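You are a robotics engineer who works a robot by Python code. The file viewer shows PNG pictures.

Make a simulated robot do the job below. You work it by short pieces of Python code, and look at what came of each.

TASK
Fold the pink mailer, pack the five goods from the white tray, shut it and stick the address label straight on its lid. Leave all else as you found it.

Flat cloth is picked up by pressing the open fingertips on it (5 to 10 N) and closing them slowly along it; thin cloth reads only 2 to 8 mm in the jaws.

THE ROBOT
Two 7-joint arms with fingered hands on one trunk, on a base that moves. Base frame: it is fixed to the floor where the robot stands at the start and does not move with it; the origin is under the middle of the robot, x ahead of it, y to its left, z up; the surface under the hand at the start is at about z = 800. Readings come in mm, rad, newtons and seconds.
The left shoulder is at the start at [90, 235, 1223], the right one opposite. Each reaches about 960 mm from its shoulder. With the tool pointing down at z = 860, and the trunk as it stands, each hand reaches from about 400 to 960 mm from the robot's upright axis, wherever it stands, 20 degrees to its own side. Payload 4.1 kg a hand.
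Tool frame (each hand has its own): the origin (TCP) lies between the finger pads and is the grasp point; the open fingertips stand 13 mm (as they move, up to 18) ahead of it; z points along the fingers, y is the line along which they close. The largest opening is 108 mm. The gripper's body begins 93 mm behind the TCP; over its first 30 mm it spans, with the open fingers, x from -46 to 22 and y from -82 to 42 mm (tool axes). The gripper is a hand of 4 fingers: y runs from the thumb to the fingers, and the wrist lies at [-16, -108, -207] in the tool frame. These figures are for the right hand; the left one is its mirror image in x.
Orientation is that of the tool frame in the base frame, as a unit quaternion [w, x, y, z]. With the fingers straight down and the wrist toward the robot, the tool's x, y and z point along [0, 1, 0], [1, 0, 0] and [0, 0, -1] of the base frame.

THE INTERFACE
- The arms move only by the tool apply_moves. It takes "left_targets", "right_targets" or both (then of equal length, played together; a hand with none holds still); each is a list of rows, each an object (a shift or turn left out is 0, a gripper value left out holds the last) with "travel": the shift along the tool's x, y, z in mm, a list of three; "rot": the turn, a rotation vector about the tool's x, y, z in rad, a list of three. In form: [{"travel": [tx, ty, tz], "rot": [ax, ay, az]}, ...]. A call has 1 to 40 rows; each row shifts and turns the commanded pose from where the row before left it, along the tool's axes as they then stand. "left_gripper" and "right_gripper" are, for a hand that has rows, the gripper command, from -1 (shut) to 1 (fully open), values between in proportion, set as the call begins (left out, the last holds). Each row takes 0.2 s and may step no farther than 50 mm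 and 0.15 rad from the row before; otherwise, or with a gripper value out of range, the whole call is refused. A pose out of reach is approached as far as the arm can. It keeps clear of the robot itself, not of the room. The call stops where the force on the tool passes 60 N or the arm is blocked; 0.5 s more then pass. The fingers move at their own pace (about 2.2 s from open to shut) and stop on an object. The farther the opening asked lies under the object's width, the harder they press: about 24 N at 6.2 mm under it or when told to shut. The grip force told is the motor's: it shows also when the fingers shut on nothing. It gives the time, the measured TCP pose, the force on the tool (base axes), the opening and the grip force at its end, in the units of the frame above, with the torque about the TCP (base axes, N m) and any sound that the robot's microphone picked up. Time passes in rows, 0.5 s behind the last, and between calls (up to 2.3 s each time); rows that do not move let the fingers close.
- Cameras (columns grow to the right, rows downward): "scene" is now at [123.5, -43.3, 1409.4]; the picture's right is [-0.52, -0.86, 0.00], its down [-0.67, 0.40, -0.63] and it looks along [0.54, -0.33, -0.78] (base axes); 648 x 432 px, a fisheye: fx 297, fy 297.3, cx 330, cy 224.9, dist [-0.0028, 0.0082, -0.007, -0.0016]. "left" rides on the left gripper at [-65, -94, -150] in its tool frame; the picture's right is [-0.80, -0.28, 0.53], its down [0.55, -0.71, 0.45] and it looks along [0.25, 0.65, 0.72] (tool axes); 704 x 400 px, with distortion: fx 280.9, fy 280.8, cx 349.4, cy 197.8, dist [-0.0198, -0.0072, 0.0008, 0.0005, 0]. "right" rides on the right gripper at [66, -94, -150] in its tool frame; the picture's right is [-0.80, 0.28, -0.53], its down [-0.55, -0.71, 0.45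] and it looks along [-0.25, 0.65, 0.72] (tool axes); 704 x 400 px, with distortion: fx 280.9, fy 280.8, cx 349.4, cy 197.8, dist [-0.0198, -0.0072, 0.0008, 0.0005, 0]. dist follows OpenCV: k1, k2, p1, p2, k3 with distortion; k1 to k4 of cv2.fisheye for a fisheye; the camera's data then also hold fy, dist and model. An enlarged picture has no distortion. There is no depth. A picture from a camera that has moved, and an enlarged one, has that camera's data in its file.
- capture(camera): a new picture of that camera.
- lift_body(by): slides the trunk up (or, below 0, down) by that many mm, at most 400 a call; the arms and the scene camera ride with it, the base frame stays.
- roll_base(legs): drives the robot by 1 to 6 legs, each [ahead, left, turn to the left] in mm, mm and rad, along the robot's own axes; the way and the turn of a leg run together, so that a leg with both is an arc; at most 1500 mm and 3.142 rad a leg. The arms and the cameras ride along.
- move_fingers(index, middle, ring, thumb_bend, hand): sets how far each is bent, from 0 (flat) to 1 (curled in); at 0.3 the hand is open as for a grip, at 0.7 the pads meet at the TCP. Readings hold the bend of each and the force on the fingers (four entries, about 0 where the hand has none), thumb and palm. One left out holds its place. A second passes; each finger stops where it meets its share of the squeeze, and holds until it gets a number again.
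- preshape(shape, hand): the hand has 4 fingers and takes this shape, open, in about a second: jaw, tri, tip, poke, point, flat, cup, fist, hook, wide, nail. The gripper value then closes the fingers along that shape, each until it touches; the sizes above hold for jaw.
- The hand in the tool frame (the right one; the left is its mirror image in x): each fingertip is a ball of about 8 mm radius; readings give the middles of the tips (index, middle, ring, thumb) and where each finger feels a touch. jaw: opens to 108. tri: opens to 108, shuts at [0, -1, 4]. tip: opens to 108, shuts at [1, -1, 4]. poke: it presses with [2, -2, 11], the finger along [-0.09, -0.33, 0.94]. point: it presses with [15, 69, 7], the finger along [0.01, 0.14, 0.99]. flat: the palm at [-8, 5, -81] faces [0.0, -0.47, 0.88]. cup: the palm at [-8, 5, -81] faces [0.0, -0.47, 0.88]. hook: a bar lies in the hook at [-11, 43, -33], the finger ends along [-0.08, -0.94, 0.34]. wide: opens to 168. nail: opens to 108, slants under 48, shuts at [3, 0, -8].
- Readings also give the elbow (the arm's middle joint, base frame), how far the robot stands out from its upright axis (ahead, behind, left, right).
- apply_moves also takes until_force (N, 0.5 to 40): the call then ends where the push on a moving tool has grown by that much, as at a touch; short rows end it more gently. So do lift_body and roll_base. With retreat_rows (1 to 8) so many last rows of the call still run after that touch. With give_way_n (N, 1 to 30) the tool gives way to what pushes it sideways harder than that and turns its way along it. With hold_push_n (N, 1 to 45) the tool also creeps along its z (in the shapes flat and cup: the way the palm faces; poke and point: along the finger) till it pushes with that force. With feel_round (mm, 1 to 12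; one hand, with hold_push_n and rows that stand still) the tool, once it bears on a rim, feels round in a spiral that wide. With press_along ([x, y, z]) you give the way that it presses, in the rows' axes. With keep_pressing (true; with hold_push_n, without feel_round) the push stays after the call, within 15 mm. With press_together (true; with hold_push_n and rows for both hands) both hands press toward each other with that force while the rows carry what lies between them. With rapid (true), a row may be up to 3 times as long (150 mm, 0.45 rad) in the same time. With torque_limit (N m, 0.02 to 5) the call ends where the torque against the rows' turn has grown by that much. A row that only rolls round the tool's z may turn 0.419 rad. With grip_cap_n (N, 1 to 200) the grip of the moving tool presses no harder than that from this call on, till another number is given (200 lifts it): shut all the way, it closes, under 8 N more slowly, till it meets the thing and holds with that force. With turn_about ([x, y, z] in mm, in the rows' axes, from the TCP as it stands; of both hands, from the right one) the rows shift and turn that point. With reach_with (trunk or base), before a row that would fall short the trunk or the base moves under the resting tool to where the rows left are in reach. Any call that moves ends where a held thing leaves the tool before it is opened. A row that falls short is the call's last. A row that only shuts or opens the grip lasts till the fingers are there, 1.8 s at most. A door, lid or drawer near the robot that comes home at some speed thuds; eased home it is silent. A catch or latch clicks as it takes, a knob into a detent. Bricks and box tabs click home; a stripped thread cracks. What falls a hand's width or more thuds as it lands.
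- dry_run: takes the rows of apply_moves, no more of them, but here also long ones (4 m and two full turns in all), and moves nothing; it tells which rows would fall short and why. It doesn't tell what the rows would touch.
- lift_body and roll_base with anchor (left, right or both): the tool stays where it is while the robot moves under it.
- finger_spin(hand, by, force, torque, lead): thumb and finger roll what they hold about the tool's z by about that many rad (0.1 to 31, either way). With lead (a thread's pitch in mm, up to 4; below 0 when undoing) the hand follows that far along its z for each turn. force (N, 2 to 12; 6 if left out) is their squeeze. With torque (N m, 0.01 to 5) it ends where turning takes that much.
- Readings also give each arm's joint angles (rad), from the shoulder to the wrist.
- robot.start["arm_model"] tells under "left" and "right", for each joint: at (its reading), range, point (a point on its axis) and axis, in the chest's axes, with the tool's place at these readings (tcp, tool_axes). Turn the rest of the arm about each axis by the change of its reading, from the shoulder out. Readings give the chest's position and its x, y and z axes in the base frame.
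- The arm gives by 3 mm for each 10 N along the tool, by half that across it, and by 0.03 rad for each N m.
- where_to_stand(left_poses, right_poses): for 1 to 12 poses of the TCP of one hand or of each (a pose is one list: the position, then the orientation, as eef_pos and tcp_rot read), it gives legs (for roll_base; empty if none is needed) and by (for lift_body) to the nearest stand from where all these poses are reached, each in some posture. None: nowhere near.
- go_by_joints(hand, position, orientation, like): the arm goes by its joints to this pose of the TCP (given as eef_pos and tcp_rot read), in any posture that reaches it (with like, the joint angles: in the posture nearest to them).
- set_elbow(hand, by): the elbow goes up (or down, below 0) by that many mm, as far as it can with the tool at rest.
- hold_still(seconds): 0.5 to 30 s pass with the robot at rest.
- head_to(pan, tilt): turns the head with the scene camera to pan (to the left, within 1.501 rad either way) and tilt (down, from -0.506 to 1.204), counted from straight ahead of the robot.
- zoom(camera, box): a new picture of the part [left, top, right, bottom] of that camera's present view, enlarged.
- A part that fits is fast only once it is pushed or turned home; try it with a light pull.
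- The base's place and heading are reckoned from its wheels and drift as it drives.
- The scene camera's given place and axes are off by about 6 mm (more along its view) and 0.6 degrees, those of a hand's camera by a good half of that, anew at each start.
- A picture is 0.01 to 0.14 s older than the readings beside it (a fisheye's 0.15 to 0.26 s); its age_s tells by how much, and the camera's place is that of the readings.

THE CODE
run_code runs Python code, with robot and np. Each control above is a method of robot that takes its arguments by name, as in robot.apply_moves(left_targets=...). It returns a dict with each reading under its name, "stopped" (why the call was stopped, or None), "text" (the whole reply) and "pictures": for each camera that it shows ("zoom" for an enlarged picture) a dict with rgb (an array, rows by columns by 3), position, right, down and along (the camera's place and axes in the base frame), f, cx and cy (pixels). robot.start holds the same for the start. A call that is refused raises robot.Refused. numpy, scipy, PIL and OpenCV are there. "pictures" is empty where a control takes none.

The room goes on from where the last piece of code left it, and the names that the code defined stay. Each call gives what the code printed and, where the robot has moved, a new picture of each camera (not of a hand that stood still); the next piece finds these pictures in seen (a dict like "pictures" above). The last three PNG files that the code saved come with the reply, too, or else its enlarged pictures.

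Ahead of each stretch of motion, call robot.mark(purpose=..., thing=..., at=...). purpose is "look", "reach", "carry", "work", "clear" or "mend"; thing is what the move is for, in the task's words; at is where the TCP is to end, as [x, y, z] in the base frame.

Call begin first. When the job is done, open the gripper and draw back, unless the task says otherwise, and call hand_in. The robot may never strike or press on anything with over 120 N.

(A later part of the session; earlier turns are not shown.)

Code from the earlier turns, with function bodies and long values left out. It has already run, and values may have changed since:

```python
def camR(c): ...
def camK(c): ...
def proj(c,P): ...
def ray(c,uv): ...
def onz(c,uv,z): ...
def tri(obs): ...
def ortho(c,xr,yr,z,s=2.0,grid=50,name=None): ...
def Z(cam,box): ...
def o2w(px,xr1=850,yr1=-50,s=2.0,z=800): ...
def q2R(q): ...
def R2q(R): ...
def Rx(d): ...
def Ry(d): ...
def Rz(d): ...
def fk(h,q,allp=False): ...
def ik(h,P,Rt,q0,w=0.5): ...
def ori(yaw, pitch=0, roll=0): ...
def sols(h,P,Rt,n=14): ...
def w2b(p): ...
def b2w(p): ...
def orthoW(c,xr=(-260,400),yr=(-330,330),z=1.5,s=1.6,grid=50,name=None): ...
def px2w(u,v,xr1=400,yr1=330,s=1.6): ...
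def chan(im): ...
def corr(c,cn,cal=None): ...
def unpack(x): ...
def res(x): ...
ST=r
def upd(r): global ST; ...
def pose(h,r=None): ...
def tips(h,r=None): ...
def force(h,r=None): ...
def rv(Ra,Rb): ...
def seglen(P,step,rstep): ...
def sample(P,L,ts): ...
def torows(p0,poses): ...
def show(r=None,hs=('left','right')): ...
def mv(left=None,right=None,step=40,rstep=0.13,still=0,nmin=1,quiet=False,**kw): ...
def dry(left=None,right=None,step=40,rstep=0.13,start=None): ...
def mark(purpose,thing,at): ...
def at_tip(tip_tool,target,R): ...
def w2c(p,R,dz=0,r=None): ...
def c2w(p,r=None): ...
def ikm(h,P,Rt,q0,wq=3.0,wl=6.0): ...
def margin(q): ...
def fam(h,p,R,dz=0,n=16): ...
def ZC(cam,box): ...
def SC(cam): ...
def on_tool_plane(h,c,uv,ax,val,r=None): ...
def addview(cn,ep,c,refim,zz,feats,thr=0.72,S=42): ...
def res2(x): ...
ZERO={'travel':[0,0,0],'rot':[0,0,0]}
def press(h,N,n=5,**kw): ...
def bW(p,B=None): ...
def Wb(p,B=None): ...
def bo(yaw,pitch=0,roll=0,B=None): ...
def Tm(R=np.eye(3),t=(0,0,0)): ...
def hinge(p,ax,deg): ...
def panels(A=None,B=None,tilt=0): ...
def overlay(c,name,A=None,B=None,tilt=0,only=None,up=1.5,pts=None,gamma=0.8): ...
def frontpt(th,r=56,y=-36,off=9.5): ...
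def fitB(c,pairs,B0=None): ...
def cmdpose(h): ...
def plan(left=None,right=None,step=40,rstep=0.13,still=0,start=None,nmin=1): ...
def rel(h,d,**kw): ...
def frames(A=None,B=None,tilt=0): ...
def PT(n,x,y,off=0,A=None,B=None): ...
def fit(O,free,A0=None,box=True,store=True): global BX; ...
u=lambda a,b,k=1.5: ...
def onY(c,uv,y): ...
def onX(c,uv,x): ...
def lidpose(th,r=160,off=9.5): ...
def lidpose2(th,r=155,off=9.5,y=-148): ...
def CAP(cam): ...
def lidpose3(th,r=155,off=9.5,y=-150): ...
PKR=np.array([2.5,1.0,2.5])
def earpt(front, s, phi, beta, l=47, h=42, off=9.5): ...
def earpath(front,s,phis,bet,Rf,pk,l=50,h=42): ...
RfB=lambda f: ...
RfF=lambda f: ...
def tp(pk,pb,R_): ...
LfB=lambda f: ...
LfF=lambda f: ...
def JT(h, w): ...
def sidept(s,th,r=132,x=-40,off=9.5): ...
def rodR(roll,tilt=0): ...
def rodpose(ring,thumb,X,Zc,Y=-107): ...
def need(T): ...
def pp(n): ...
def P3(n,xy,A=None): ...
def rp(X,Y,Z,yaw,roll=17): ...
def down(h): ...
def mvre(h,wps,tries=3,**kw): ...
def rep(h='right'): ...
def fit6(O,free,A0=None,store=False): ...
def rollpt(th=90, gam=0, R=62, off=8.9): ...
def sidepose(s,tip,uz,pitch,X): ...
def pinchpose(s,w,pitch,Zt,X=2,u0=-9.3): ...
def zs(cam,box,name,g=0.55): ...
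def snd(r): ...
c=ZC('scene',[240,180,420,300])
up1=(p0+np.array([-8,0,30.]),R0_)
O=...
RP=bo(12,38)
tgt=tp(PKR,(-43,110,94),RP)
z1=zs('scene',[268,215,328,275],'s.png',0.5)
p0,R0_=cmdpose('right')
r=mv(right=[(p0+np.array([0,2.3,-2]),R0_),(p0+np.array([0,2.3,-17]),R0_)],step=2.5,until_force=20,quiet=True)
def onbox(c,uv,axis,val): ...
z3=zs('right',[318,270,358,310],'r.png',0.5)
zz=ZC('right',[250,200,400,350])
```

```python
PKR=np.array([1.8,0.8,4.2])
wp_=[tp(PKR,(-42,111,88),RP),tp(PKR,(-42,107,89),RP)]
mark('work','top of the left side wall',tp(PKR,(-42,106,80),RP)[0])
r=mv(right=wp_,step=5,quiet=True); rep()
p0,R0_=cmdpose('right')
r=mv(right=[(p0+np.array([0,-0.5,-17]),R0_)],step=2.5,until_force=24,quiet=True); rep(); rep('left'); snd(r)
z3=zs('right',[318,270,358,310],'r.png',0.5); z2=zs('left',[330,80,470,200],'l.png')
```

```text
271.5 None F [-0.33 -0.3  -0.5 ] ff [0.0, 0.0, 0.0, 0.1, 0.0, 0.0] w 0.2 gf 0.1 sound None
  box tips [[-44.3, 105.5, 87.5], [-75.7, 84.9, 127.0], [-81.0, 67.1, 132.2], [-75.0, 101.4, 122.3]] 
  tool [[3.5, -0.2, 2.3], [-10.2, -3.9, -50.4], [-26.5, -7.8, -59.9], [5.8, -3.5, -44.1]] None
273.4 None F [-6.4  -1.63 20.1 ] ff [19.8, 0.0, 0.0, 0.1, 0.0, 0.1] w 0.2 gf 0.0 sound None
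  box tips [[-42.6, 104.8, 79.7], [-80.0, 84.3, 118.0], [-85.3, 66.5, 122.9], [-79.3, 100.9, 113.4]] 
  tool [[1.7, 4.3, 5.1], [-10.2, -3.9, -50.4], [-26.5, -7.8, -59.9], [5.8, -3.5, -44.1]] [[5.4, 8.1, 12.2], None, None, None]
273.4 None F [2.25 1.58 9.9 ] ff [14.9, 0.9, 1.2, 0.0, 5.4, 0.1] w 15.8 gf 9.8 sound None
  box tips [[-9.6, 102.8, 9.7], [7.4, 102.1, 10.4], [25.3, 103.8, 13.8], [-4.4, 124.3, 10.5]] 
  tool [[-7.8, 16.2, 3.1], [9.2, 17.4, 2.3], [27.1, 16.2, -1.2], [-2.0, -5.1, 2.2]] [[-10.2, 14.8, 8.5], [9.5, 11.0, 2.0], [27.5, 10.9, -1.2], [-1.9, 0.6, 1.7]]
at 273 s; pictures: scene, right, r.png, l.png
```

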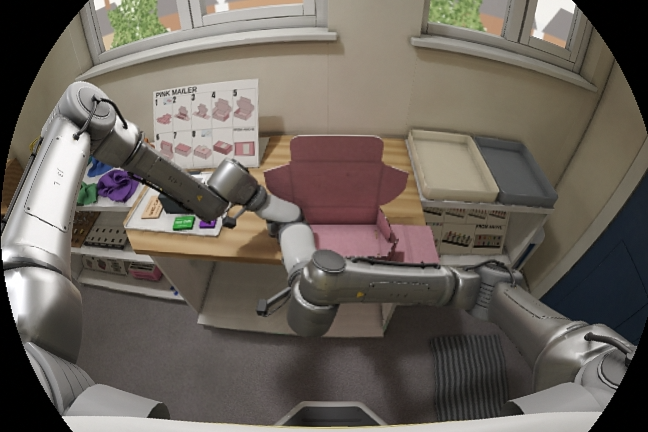

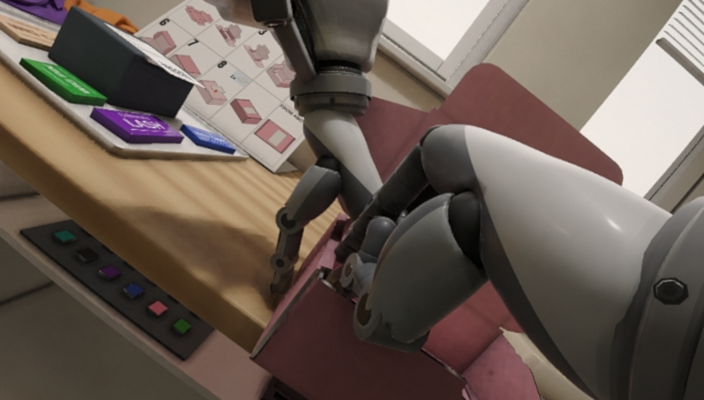

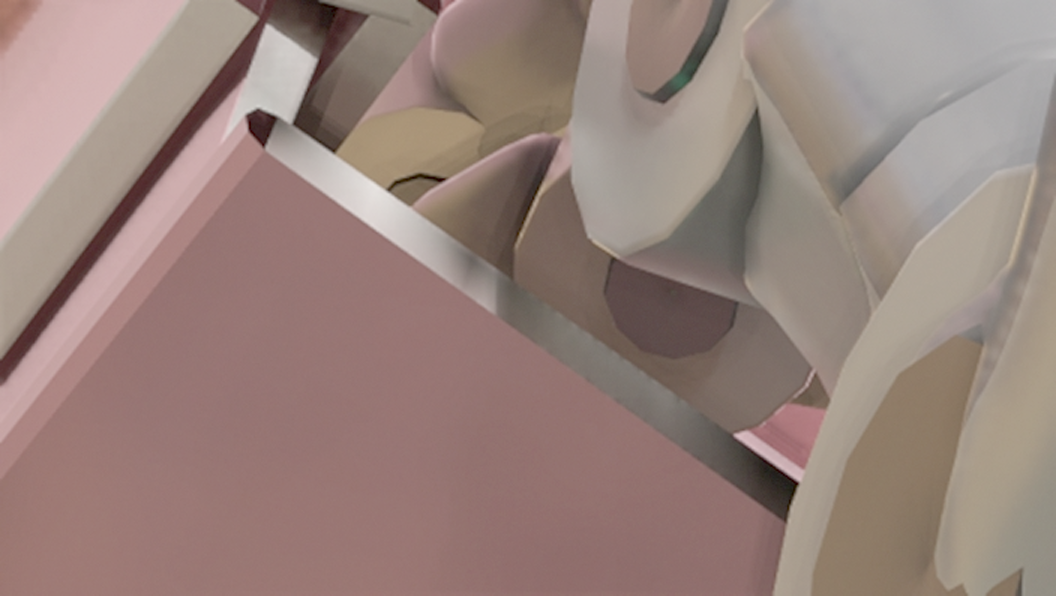

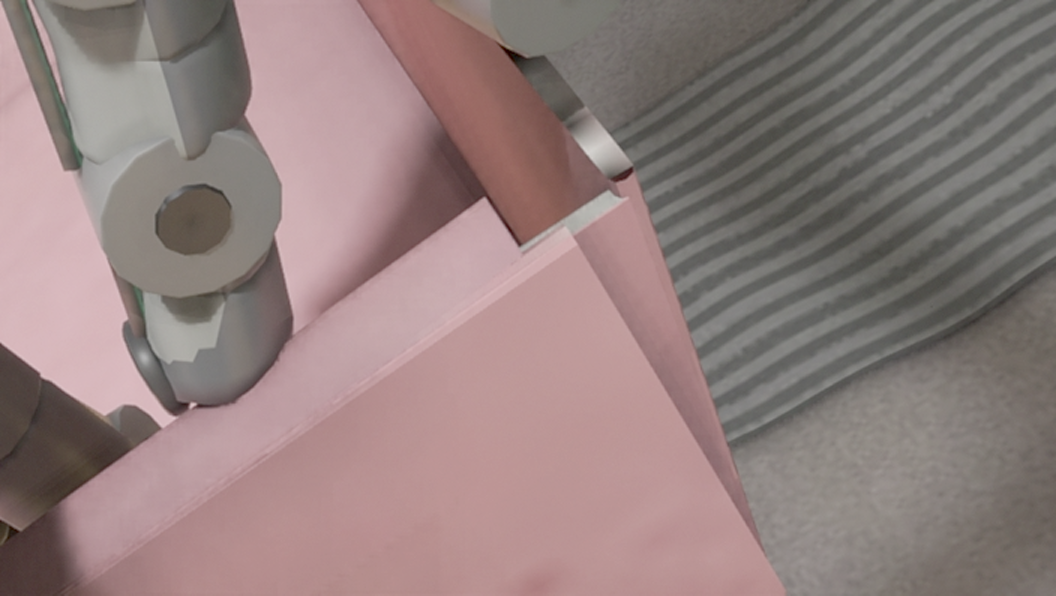

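```python
def thick(h):
    T=ST.get(h+'_touch') or [None]*4
    f=[t[1] for t in T[:3] if t]; return (round(float(np.mean(f)-T[3][1]),1) if f and T[3] else None)
p0,R0_=cmdpose('right')
r=mv(right=[(p0+np.array([0,1.0,8]),R0_)],step=4,quiet=True); rep()
r=upd(robot.apply_moves(left_targets=[ZERO]*10,grip_cap_n=200,hold_push_n=1.5)); rep('left'); snd(r); print('thick',thick('left'))
z2=zs('left',[330,80,470,200],'l.png')
```

```text
274.5 None F [ 0.59 -3.16  6.3 ] ff [7.0, 0.0, 0.1, 0.0, 0.0, 0.0] w 0.2 gf 0.0 sound None
  box tips [[-43.1, 105.3, 80.8], [-75.4, 84.7, 120.7], [-80.8, 66.9, 125.9], [-74.7, 101.2, 116.0]] 
  tool [[3.3, 0.0, 3.2], [-10.2, -3.9, -50.4], [-26.5, -7.8, -59.9], [5.8, -3.5, -44.1]] [[5.8, 2.3, 9.4], None, None, None]
277.0 None F [2.25 1.58 1.5 ] ff [12.5, 4.7, 2.4, 0.0, 16.9, 0.1] w 13.0 gf 24.3 sound None
  box tips [[-9.4, 103.0, 13.3], [6.4, 103.6, 14.2], [25.2, 102.3, 17.2], [-3.7, 123.2, 13.4]] 
  tool [[-7.9, 15.8, 2.7], [7.9, 15.6, 1.7], [26.6, 17.4, -1.3], [-1.7, -4.2, 2.6]] [[-9.4, 14.0, 7.8], [8.8, 11.1, 2.5], [26.9, 11.1, -1.8], [-2.1, 1.0, 2.0]]
thick 11.1
at 277 s; pictures: scene, right, l.png
```

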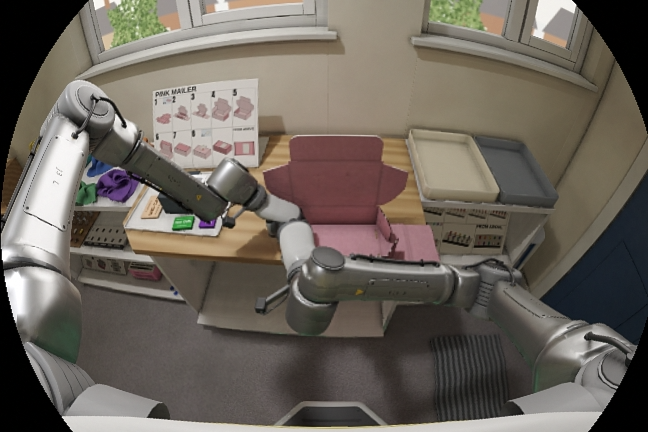

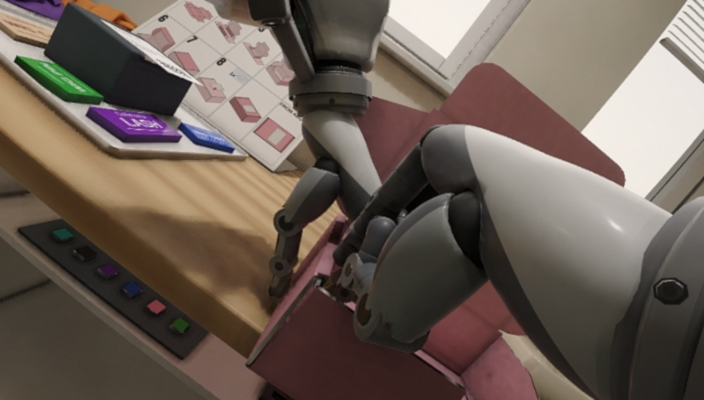

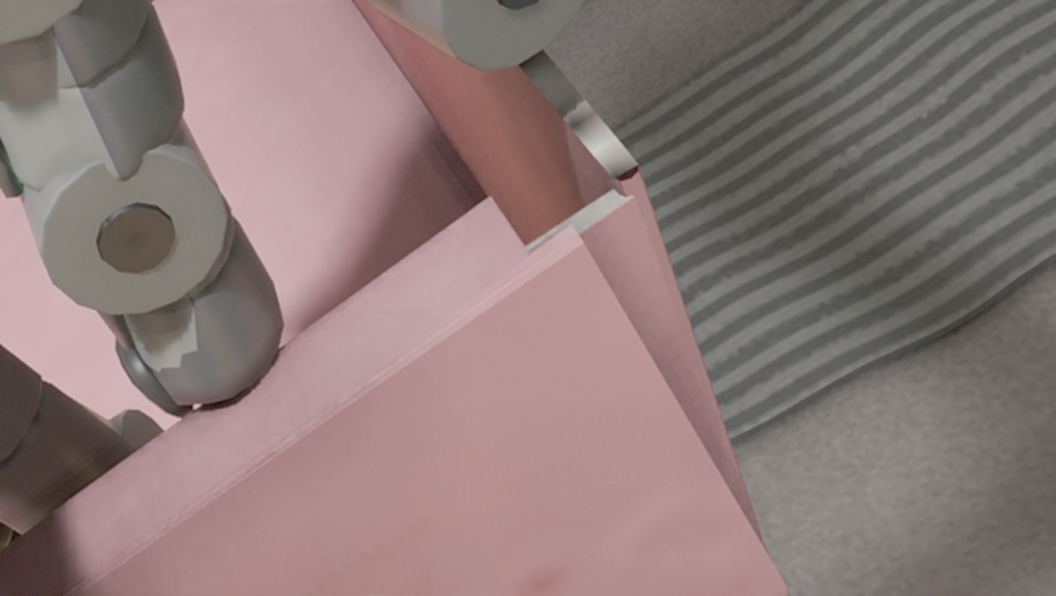

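```python
rep()
pl,Rl=cmdpose('left'); p0,R0_=cmdpose('right')
r=mv(left=[(pl+np.array([0,0,-3.5]),Rl)],right=[(p0+np.array([0,1.5,-4]),R0_)],step=2,quiet=True); rep(); rep('left'); snd(r)
r=upd(robot.apply_moves(right_targets=[ZERO]*8,hold_push_n=32,press_along=down('right'))); rep(); rep('left'); snd(r)
z2=zs('left',[330,80,470,200],'l.png'); z3=zs('right',[300,250,360,310],'r.png',0.5)
```

```text
277.0 None F [-1.23 -2.95  6.3 ] ff [7.8, 0.0, 0.0, 0.0, 0.0, 0.0] w 0.2 gf 0.1 sound None
  box tips [[-42.7, 103.4, 82.5], [-76.0, 84.7, 120.8], [-81.3, 66.9, 125.9], [-75.3, 101.2, 116.0]] 
  tool [[1.1, 1.5, 2.2], [-10.2, -3.9, -50.4], [-26.5, -7.8, -59.9], [5.8, -3.5, -44.1]] [[5.0, 4.2, 12.1], None, None, None]
278.1 None F [-1.35 -5.8  12.4 ] ff [13.5, 0.0, 0.0, 0.0, 0.0, 0.0] w 0.2 gf 0.0 sound None
  box tips [[-42.4, 106.5, 81.7], [-77.2, 86.9, 120.6], [-82.5, 69.1, 125.6], [-76.4, 103.4, 115.9]] 
  tool [[1.7, 2.1, 3.7], [-10.2, -3.9, -50.4], [-26.5, -7.8, -59.9], [5.8, -3.5, -44.1]] [[5.3, 4.9, 11.6], None, None, None]
278.1 None F [-0.37  3.12 11.6 ] ff [21.3, 4.3, 1.6, 0.0, 18.6, 0.0] w 12.8 gf 24.0 sound None
  box tips [[-10.4, 103.4, 12.5], [9.0, 102.3, 13.8], [26.5, 102.7, 16.1], [-3.9, 123.4, 13.4]] 
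  tool [[-8.9, 14.9, 3.7], [10.5, 16.5, 2.2], [27.9, 16.5, -0.2], [-1.9, -4.9, 2.7]] [[-9.0, 13.7, 9.2], [9.3, 10.3, 2.0], [27.4, 10.5, -0.8], [-2.7, 0.6, 1.4]]
280.2 None F [-6.78 -7.56 32.  ] ff [33.0, 0.0, 0.1, 0.0, 0.0, 0.0] w 0.2 gf 0.2 sound None
  box tips [[-44.5, 105.7, 80.5], [-80.5, 85.8, 119.1], [-86.0, 67.9, 124.0], [-79.7, 102.3, 114.6]] 
  tool [[1.6, 2.3, 4.5], [-10.2, -3.9, -50.4], [-26.5, -7.8, -59.9], [5.8, -3.5, -44.1]] [[5.1, 6.7, 10.8], None, None, None]
280.2 None F [2.23 4.18 8.9 ] ff [19.6, 4.2, 1.6, 0.1, 18.4, 0.1] w 13.4 gf 23.9 sound None
  box tips [[-8.9, 103.3, 11.0], [8.9, 102.8, 11.7], [28.0, 103.2, 13.8], [-2.3, 123.8, 11.0]] 
  tool [[-9.0, 15.4, 2.8], [8.8, 16.4, 2.0], [27.9, 16.5, -0.2], [-1.9, -4.9, 2.7]] [[-7.7, 13.9, 8.1], [8.4, 9.7, 1.9], [27.1, 9.7, -1.2], [-1.9, -0.3, 2.1]]
at 280 s; pictures: scene, l.png, r.png
```

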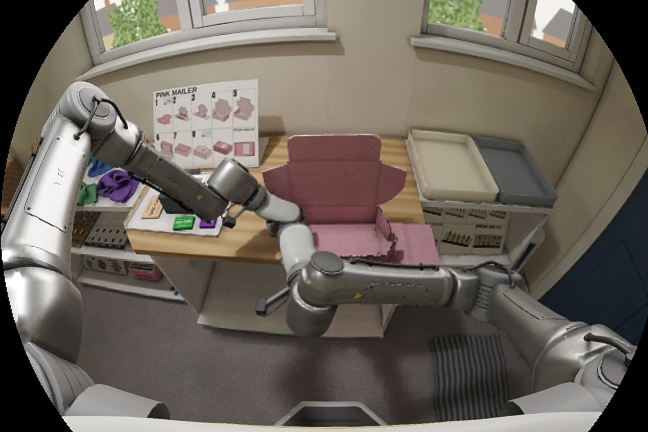

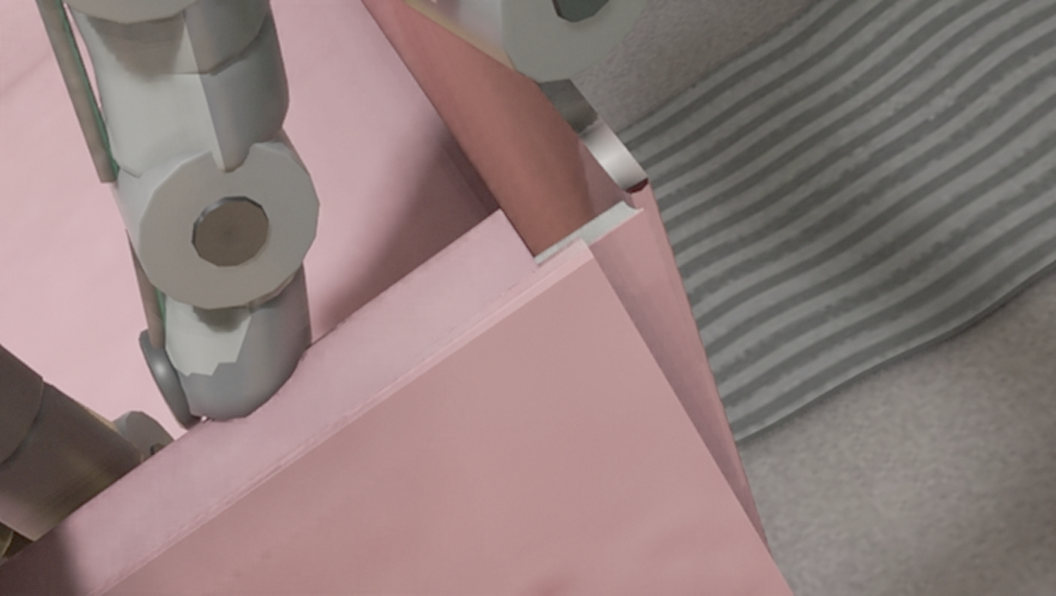

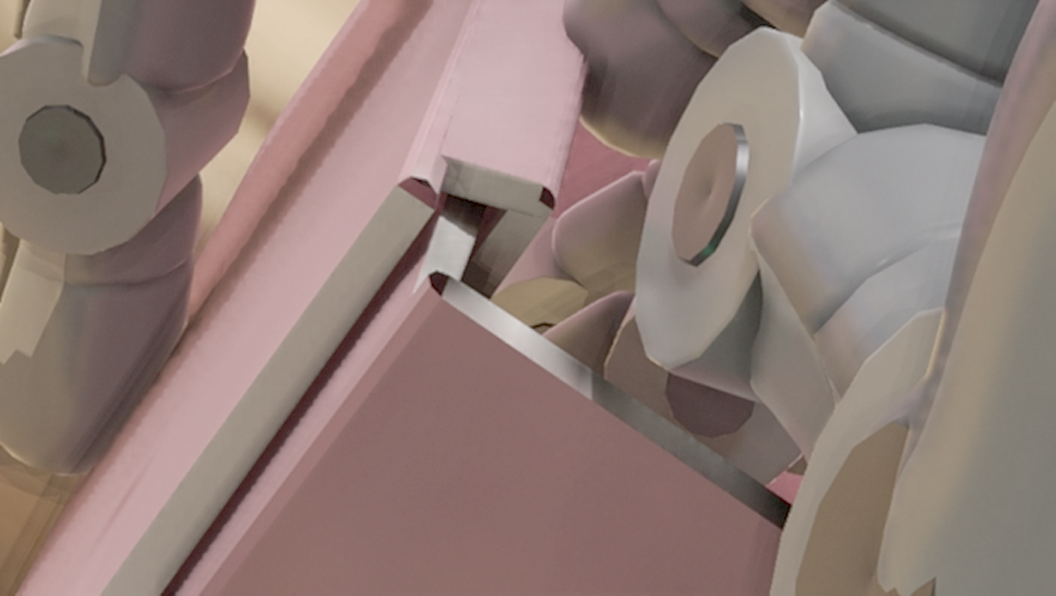

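```python
p0,R0_=cmdpose('right')
w_=[(p0+np.array([-3,-3,24.]),R0_),(bW((-35,50,110)),bo(40,28)),(bW((0,0,100)),bo(80,14))]
r=robot.dry_run(**plan(right=w_)); print(r['text'][:200])
if 'every row' in r['text']:
    mark('look','tabs of the left side wall',w_[-1][0])
    r=mv(right=w_,step=30,quiet=True); rep(); rep('left'); snd(r)
    cr=CAP('right'); 
    uv=proj(cr,w2b(np.array([bW((-39,108,3)),bW((39,108,3))]))); print(uv)
    z3=zs('right',[int(uv[0][0]-45),int(uv[0][1]-30),int(uv[0][0]+45),int(uv[0][1]+30)],'r.png',0.45)
    z1=zs('scene',[278,235,308,265],'s.png',0.45)
```

```text
right hand would fall short: row 2, 3, 4, 5, 6, 7, 8, 9, 10, 11 (row 2: joint 5 at its end (1 is at the shoulder); short by 4.0 mm and 0.035 rad; another posture of the arm reaches the last pose; with
at 280 s; pictures: scene
```

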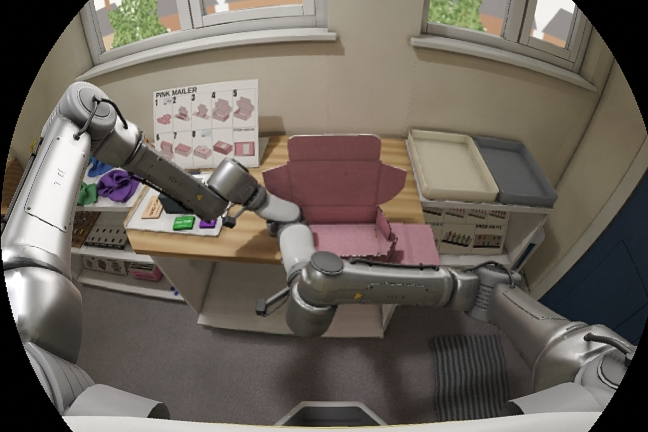

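```python
print(r['text'][:700]); print([ (j['range']) for j in robot.start['arm_model']['right']['joints']] if 'joints' in robot.start['arm_model']['right'] else robot.start['arm_model']['right'])
def tryp(**k):
    r=robot.dry_run(**plan(**k)); print(r['text'].split('\n')[0][:330]); return 'every row' in r['text']
up_=(p0+np.array([-3,-3,24.]),R0_)
for a,b in (((45,48),(80,40)),((50,45),(85,25)),((50,48),(88,14))):
    tryp(right=[up_,(bW((-45,40,115)),bo(*a)),(bW((0,0,100)),bo(*b))])
```

```text
right hand would fall short: row 2, 3, 4, 5, 6, 7, 8, 9, 10, 11 (row 2: joint 5 at its end (1 is at the shoulder); short by 4.0 mm and 0.035 rad; another posture of the arm reaches the last pose; with reach_with the robot looks for a place from which the rows are in reach)
right fingertips at the last pose, as now bent (base frame): [[298.0, -377.0, 893.0], [301.0, -400.0, 944.0], [313.0, -413.0, 952.0], [287.0, -391.0, 938.0]]
{'at': [-0.04381, 2.5583, -0.56531, 2.29144, 0.67352, -0.01972, 1.66958], 'range': [[-1.15192, 2.96706], [-0.40143, 2.56563], [-2.56563, 2.56563], [0.03491, 2.51327], [-2.86234, 2.86234], [-2.00713, 2.00713], [-3.00197, 3.00197]], 'point': [[65.7, -164.0, 0.8], [64.7, -237.6, 0.9], [67.6, -300.7, 96.8], [100.3, -462.5, 310.3], [182.0, -483.2, 239.2], [369.3, -472.5, 99.8], [402.7, -472.6, 56.0]], 'axis': [[-0.0011, -0.9549, 0.2968], [-0.9992, 0.013, 0.0382], [0.0248, -0.5498, 0.8349], [0.5621, 0.6983, 0.4432], [0.6048, 0.0184, -0.7961], [0.7912, 0.0996, 0.6034], [0.6065, -0.0012, -0.7951]], 'slides': [False, False, False, False, False, False, False], 'tcp': [478.8, -456.6, -106.6], 'tool_axes': [[0.0, 1.0, -0.0015], [1.0, 0.0, 0.0059], [0.0059, -0.0015, -1.0]]}
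every row is in reach
right hand would fall short: row 4 (row 4: joint 5 at its end (1 is at the shoulder); short by 9.0 mm and 0.105 rad; another posture of the arm reaches the last pose; with reach_with the robot looks for a place from which the rows are in reach)
every row is in reach
at 280 s; pictures: scene
```

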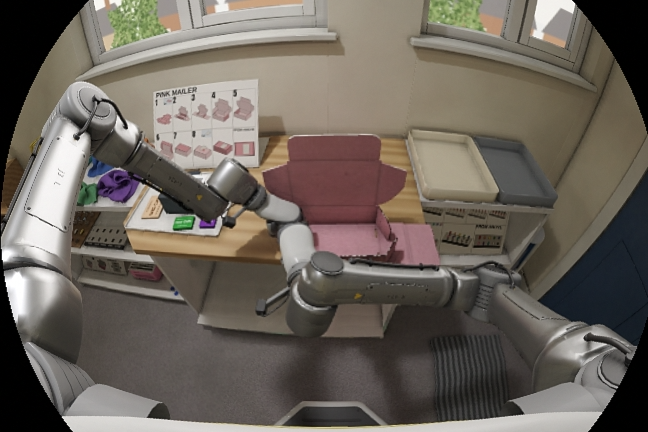

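```python
w_=[up_,(bW((-45,40,115)),bo(45,51)),(bW((-5,0,100)),bo(86,16))]
if tryp(right=w_):
    mark('look','tabs of the left side wall',w_[-1][0])
    r=mv(right=w_,step=35,quiet=True); rep(); rep('left'); snd(r); print(ST['right_joint angles'])
    cr=CAP('right'); 
    uv=proj(cr,w2b(np.array([bW((-39,108,3)),bW((39,108,3))]))); print(uv)
    z3=zs('right',[int(uv[0][0]-45),int(uv[0][1]-30),int(uv[0][0]+45),int(uv[0][1]+30)],'r.png',0.45)
    z1=zs('scene',[278,235,308,265],'s.png',0.45)
```

```text
every row is in reach
284.1 None F [0.41 0.01 0.1 ] ff [0.1, 0.0, 0.0, 0.1, 0.0, 0.0] w 0.2 gf 0.1 sound None
  box tips [[-11.2, 0.6, 91.6], [2.3, -17.1, 141.4], [18.3, -24.5, 149.1], [-13.7, -13.9, 135.8]] 
  tool [[3.4, -0.9, 2.3], [-10.2, -3.9, -50.4], [-26.5, -7.8, -59.9], [5.8, -3.5, -44.1]] None
284.1 None F [-1.99  1.51 11.  ] ff [18.2, 5.5, 2.7, 0.0, 18.2, 0.0] w 13.5 gf 24.1 sound None
  box tips [[-8.7, 103.2, 10.8], [9.1, 102.6, 11.5], [26.6, 103.5, 14.0], [-2.1, 123.7, 10.8]] 
  tool [[-9.0, 15.4, 2.8], [8.8, 16.4, 2.0], [26.3, 15.9, -0.6], [-1.9, -4.9, 2.7]] [[-8.0, 14.0, 9.3], [8.7, 9.5, 1.3], [27.1, 11.3, -1.0], [-1.9, 0.8, 1.4]]
[1.6, 0.831, -1.841, 1.831, 2.594, -0.232, -1.084]
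[[283.42 213.86]
 [341.61 244.94]]
at 284 s; pictures: scene, right, r.png, s.png
```

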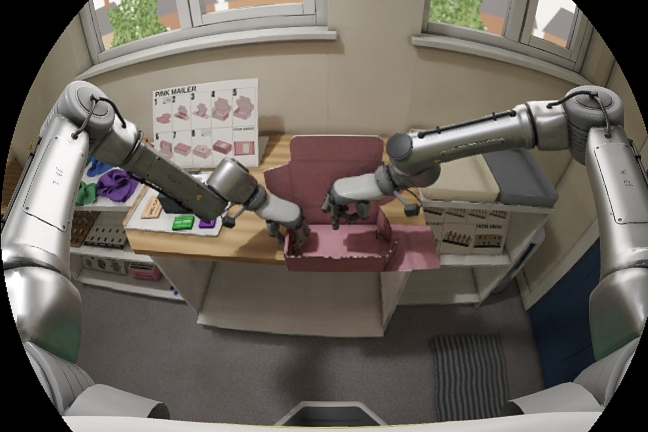

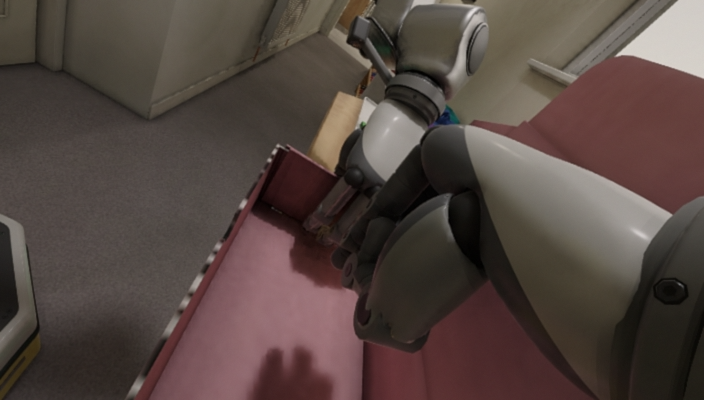

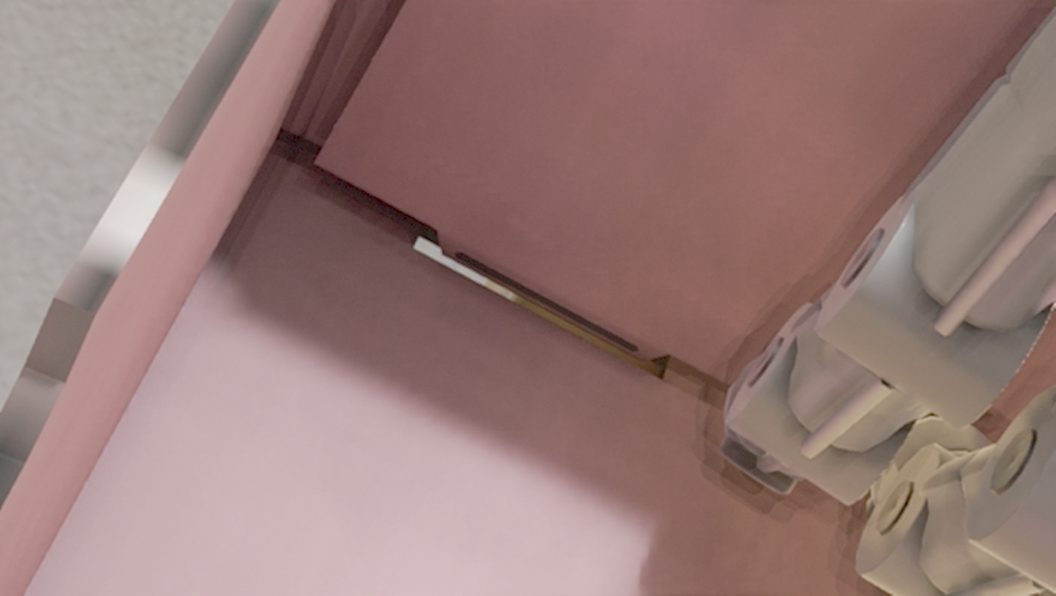

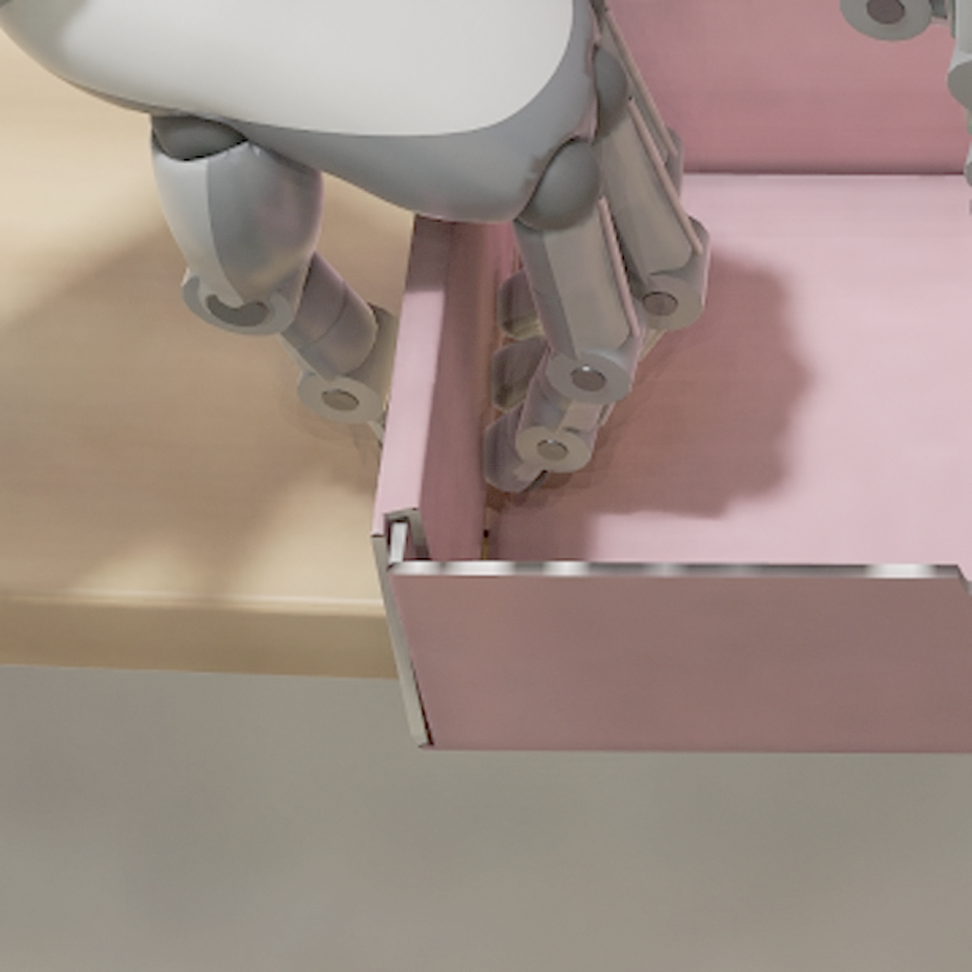

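```python
PKR=np.array([2.5,0,3.0]); RP=bo(52,42)
w_=[tp(PKR,(-45,35,108),bo(72,30)),tp(PKR,(-100,85,100),RP),tp(PKR,(-102,95,66),RP)]
ok=tryp(right=w_+[tp(PKR,(-85,95,66),RP),tp(PKR,(-92,98,98),RP),tp(PKR,(-48,107,95),RP),tp(PKR,(-48,107,75),RP)])
```

```text
every row is in reach
at 284 s; pictures: scene
```

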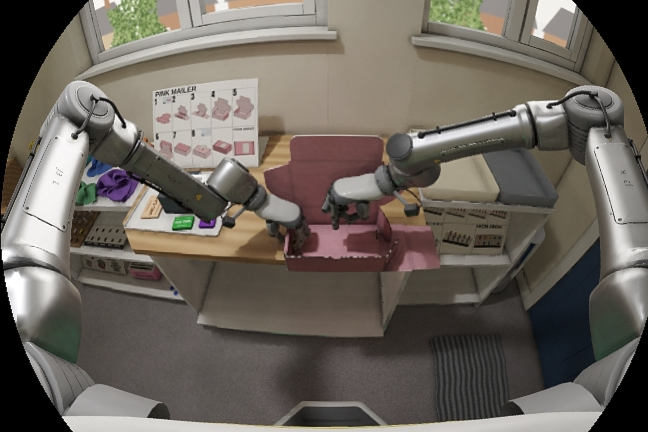

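```python
mark('reach','front wall of the mailer',w_[-1][0])
a=plan(right=w_,step=35); a['left_targets']=[ZERO]*len(a['right_targets'])
r=upd(robot.apply_moves(**a,grip_cap_n=8)); rep(); rep('left'); snd(r)
mark('work','front wall of the mailer',tp(PKR,(-84,95,66),RP)[0])
r=mv(right=[tp(PKR,(-82,95,66),RP)],step=4,until_force=7,quiet=True); rep(); rep('left'); snd(r)
z2=zs('left',[330,80,470,200],'l.png'); z3=zs('right',[230,160,390,320],'r.png',0.5)
```

```text
286.1 None F [ 0.11 -0.38  0.1 ] ff [0.0, 0.1, 0.0, 0.0, 0.0, 0.1] w 0.2 gf 0.0 sound None
  box tips [[-102.4, 91.7, 67.5], [-114.8, 53.7, 104.5], [-107.7, 36.4, 109.0], [-124.7, 67.1, 100.1]] 
  tool [[3.4, -0.9, 2.3], [-10.2, -3.9, -50.4], [-26.5, -7.8, -59.9], [5.8, -3.5, -44.1]] None
286.1 None F [-0.8   2.79 11.5 ] ff [13.2, 1.0, 1.1, 0.0, 6.0, 0.0] w 12.4 gf 8.5 sound None
  box tips [[-9.0, 102.6, 10.1], [9.5, 102.6, 10.4], [27.0, 102.4, 14.4], [-2.6, 124.4, 11.3]] 
  tool [[-8.9, 16.1, 3.8], [9.5, 16.6, 3.4], [27.0, 17.2, -0.7], [-2.1, -5.5, 2.5]] [[-8.8, 14.6, 8.6], [9.9, 10.9, 3.8], [27.0, 10.6, -1.3], [-1.6, 1.0, 3.5]]
287.6 None F [-0.89 -0.88 -0.6 ] ff [1.4, 0.1, 0.0, 0.1, 0.0, 0.1] w 0.2 gf 0.0 sound None
  box tips [[-82.9, 96.1, 64.4], [-95.8, 58.3, 103.0], [-88.6, 41.0, 107.5], [-105.6, 71.7, 98.6]] 
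  tool [[2.9, -1.9, 3.5], [-10.2, -3.9, -50.4], [-26.5, -7.8, -59.9], [5.8, -3.5, -44.1]] [[-2.9, 1.2, 10.5], None, None, None]
287.6 None F [-0.33  1.88 11.2 ] ff [13.2, 1.1, 1.0, 0.0, 5.7, 0.0] w 12.1 gf 8.4 sound None
  box tips [[-8.2, 102.3, 10.1], [10.2, 102.2, 10.4], [27.7, 102.0, 14.4], [-1.9, 124.1, 11.3]] 
  tool [[-8.9, 16.1, 3.8], [9.5, 16.6, 3.4], [27.0, 17.2, -0.7], [-2.1, -5.5, 2.5]] [[-8.8, 13.9, 9.0], [10.3, 11.1, 3.2], [27.4, 11.9, -0.9], [-2.2, 1.2, 2.5]]
at 288 s; pictures: scene, right, l.png, r.png
```

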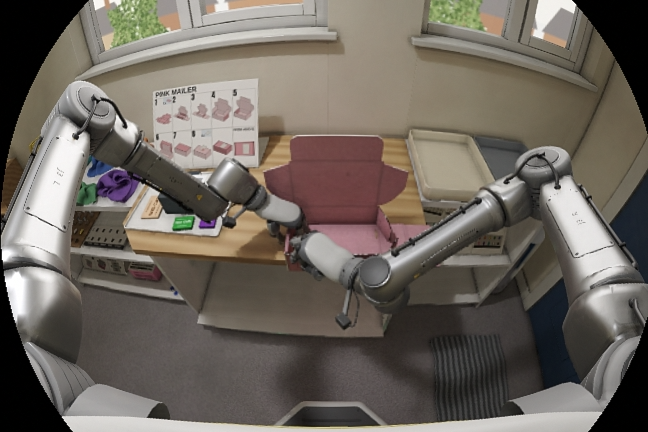

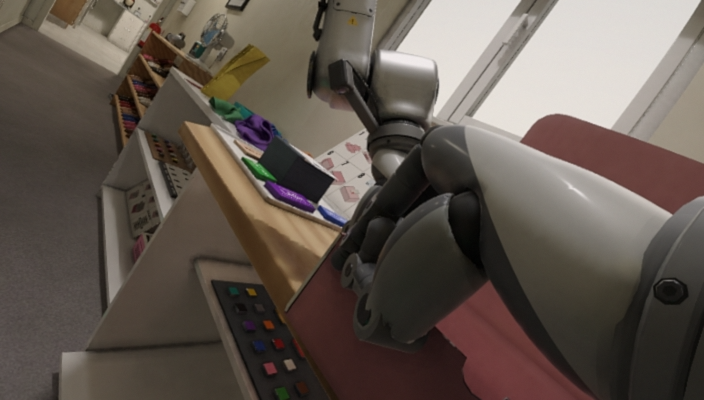

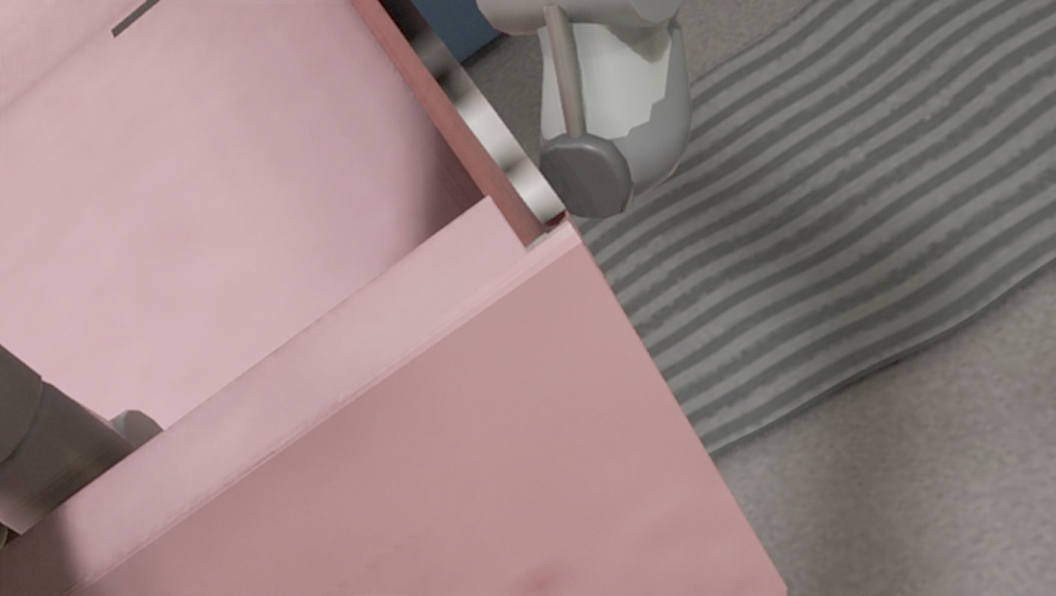

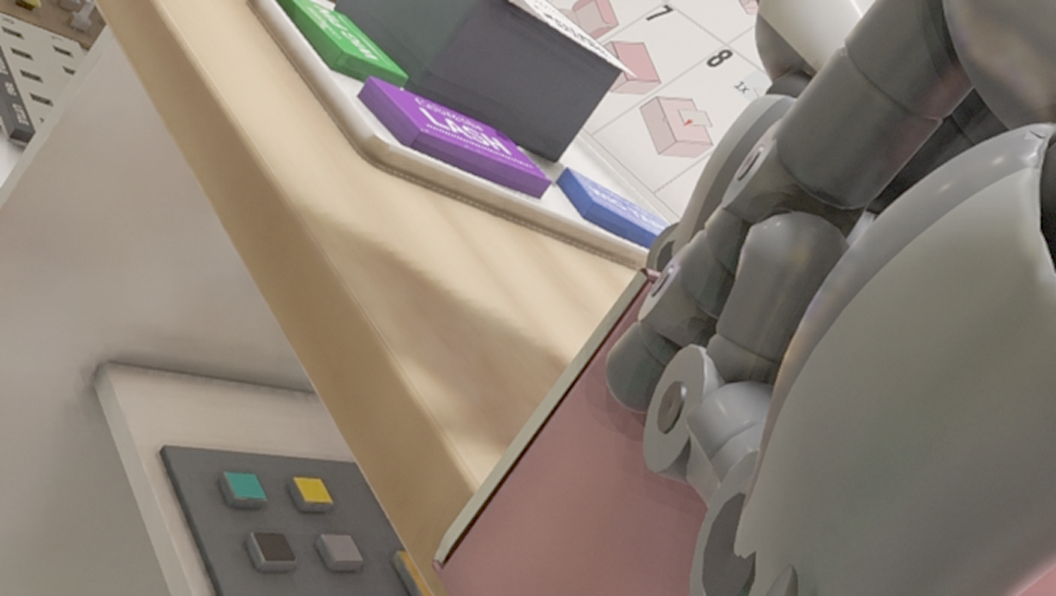

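```python
w_=[tp(PKR,(-90,98,80),RP),tp(PKR,(-84,103,98),RP),tp(PKR,(-46,107.5,94),RP)]
mark('reach','top of the left side wall',w_[-1][0])
a=plan(right=w_,step=18); a['left_targets']=[ZERO]*len(a['right_targets'])
r=upd(robot.apply_moves(**a,grip_cap_n=4)); rep(); rep('left'); snd(r)
z2=zs('left',[330,80,470,200],'l.png'); z3=zs('right',[280,220,380,320],'r.png',0.5)
```

```text
289.3 None F [-0.71 -0.41  0.4 ] ff [0.0, 0.1, 0.0, 0.0, 0.1, 0.1] w 0.2 gf 0.1 sound None
  box tips [[-45.7, 109.1, 91.8], [-59.1, 71.1, 129.3], [-51.9, 53.8, 133.8], [-69.0, 84.5, 124.8]] 
  tool [[2.6, -0.4, 3.0], [-10.2, -3.9, -50.4], [-26.5, -7.8, -59.9], [5.8, -3.5, -44.1]] None
289.3 None F [ 0.04  0.95 11.4 ] ff [13.9, 0.9, 0.3, 0.0, 2.5, 0.1] w 13.1 gf 4.0 sound None
  box tips [[-6.8, 102.4, 10.6], [10.3, 101.2, 10.3], [27.4, 101.1, 13.7], [-1.2, 125.2, 12.3]] 
  tool [[-7.1, 16.1, 3.2], [9.9, 17.7, 3.4], [27.0, 18.2, -0.1], [-1.0, -6.6, 1.4]] [[-9.3, 14.1, 9.1], [12.9, 12.6, 8.0], None, [-2.1, 0.7, 1.8]]
at 289 s; pictures: scene, right, l.png, r.png
```

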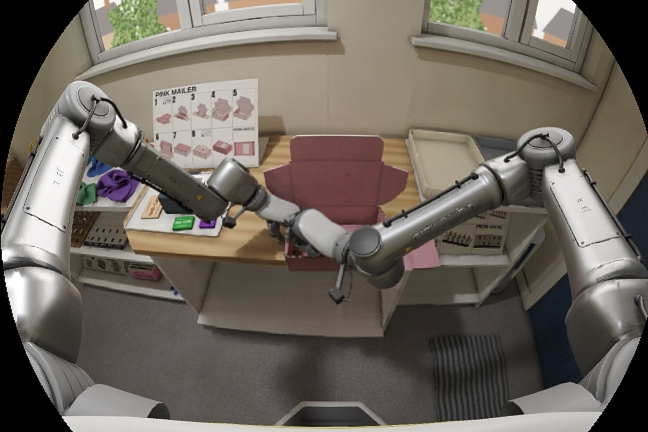

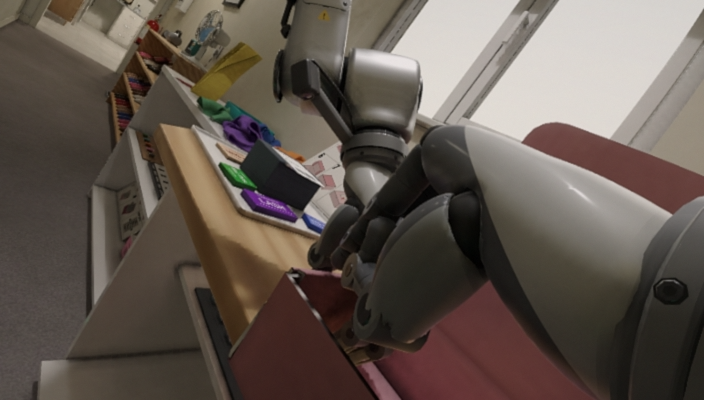

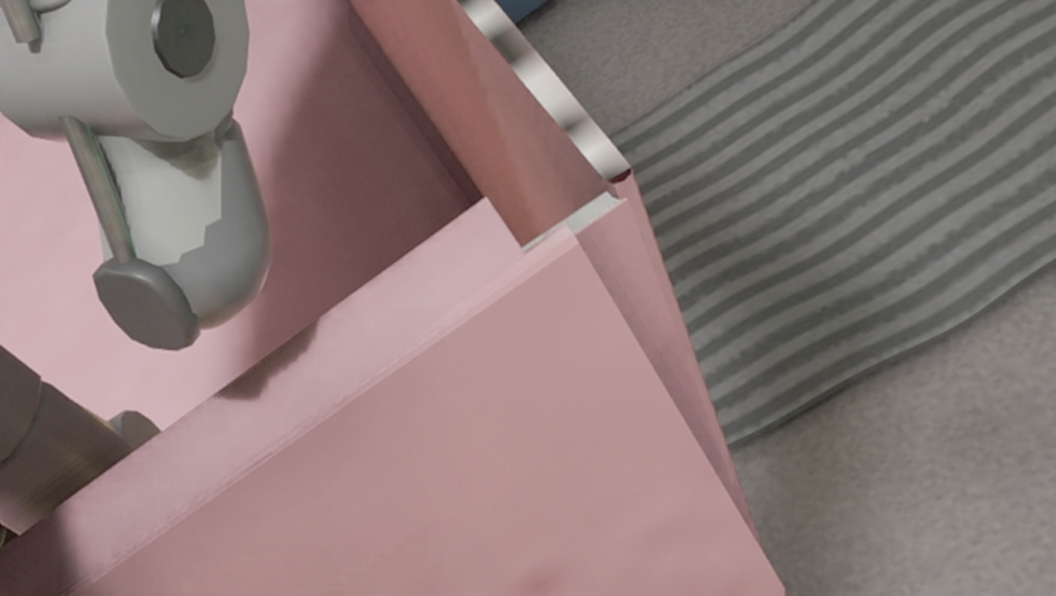

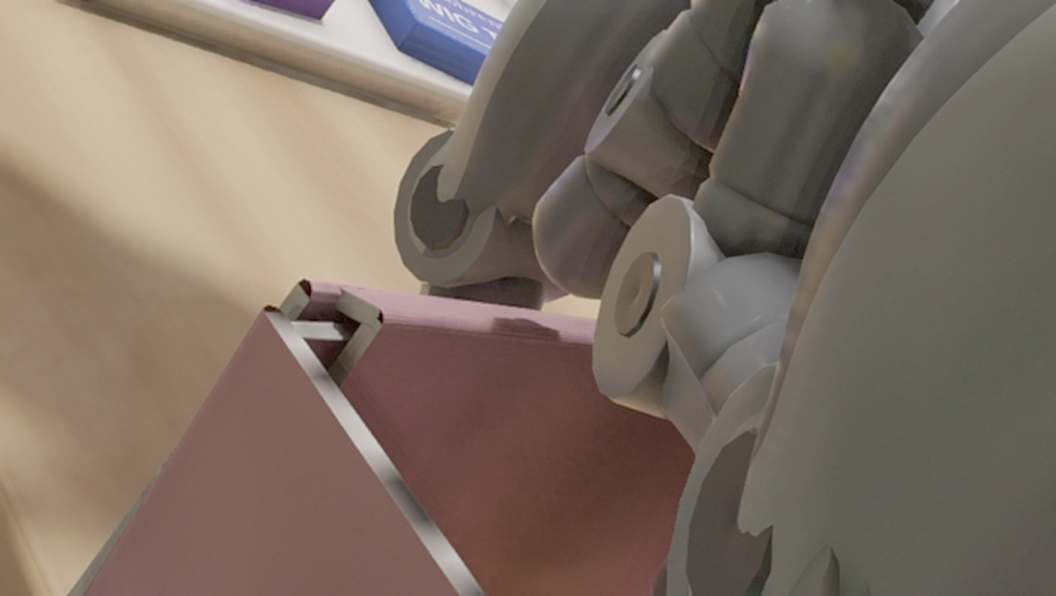

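```python
p0,R0_=cmdpose('right')
mark('work','top of the left side wall',p0+np.array([0,-2,-12]))
r=mv(right=[(p0+np.array([0,-2,-4]),R0_),(p0+np.array([0,-2.5,-13]),R0_)],step=3,until_force=10,quiet=True); rep(); snd(r)
z2=zs('left',[380,100,460,160],'l0.png')
r=upd(robot.apply_moves(right_targets=[ZERO]*8,hold_push_n=38,press_along=down('right'))); rep(); rep('left'); snd(r)
z2=zs('left',[380,100,460,160],'l.png'); z3=zs('right',[280,220,380,320],'r.png',0.5)
```

```text
290.8 None F [-2.24 -1.99  4.1 ] ff [4.5, 0.0, 0.1, 0.0, 0.1, 0.1] w 0.2 gf 0.2 sound None
  box tips [[-46.0, 106.0, 84.9], [-60.0, 66.8, 121.3], [-52.8, 49.5, 125.8], [-69.8, 80.2, 116.8]] 
  tool [[3.0, 1.3, 3.0], [-10.2, -3.9, -50.4], [-26.5, -7.8, -59.9], [5.8, -3.5, -44.1]] [[3.3, 1.6, 10.1], None, None, None]
292.9 None F [-8.66 -7.89 38.8 ] ff [39.7, 0.0, 0.0, 0.0, 4.3, 0.0] w 0.2 gf 0.1 sound None
  box tips [[-45.3, 107.8, 77.4], [-63.1, 64.7, 111.6], [-56.0, 47.3, 116.0], [-72.5, 78.4, 106.7]] 
  tool [[2.4, 5.7, 5.2], [-10.2, -3.9, -50.4], [-26.5, -7.8, -59.9], [5.6, -3.4, -43.5]] [[1.9, 8.8, 10.6], None, None, [1.4, -34.5, -28.9]]
292.9 None F [ 2.33  3.48 10.6 ] ff [13.7, 0.2, 0.0, 0.0, 3.3, 0.0] w 14.0 gf 4.1 sound None
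  box tips [[-8.0, 103.3, 11.2], [10.1, 102.0, 10.9], [26.1, 102.2, 13.7], [-1.9, 126.7, 10.9]] 
  tool [[-7.9, 15.4, 2.8], [10.1, 17.2, 3.0], [26.1, 17.5, 0.2], [-1.2, -7.8, 3.1]] [[-10.2, 14.6, 10.7], None, None, [-0.7, 0.2, 2.0]]
SOUND ['heard: click, click']
at 293 s; pictures: scene, right, l0.png, l.png, r.png
```

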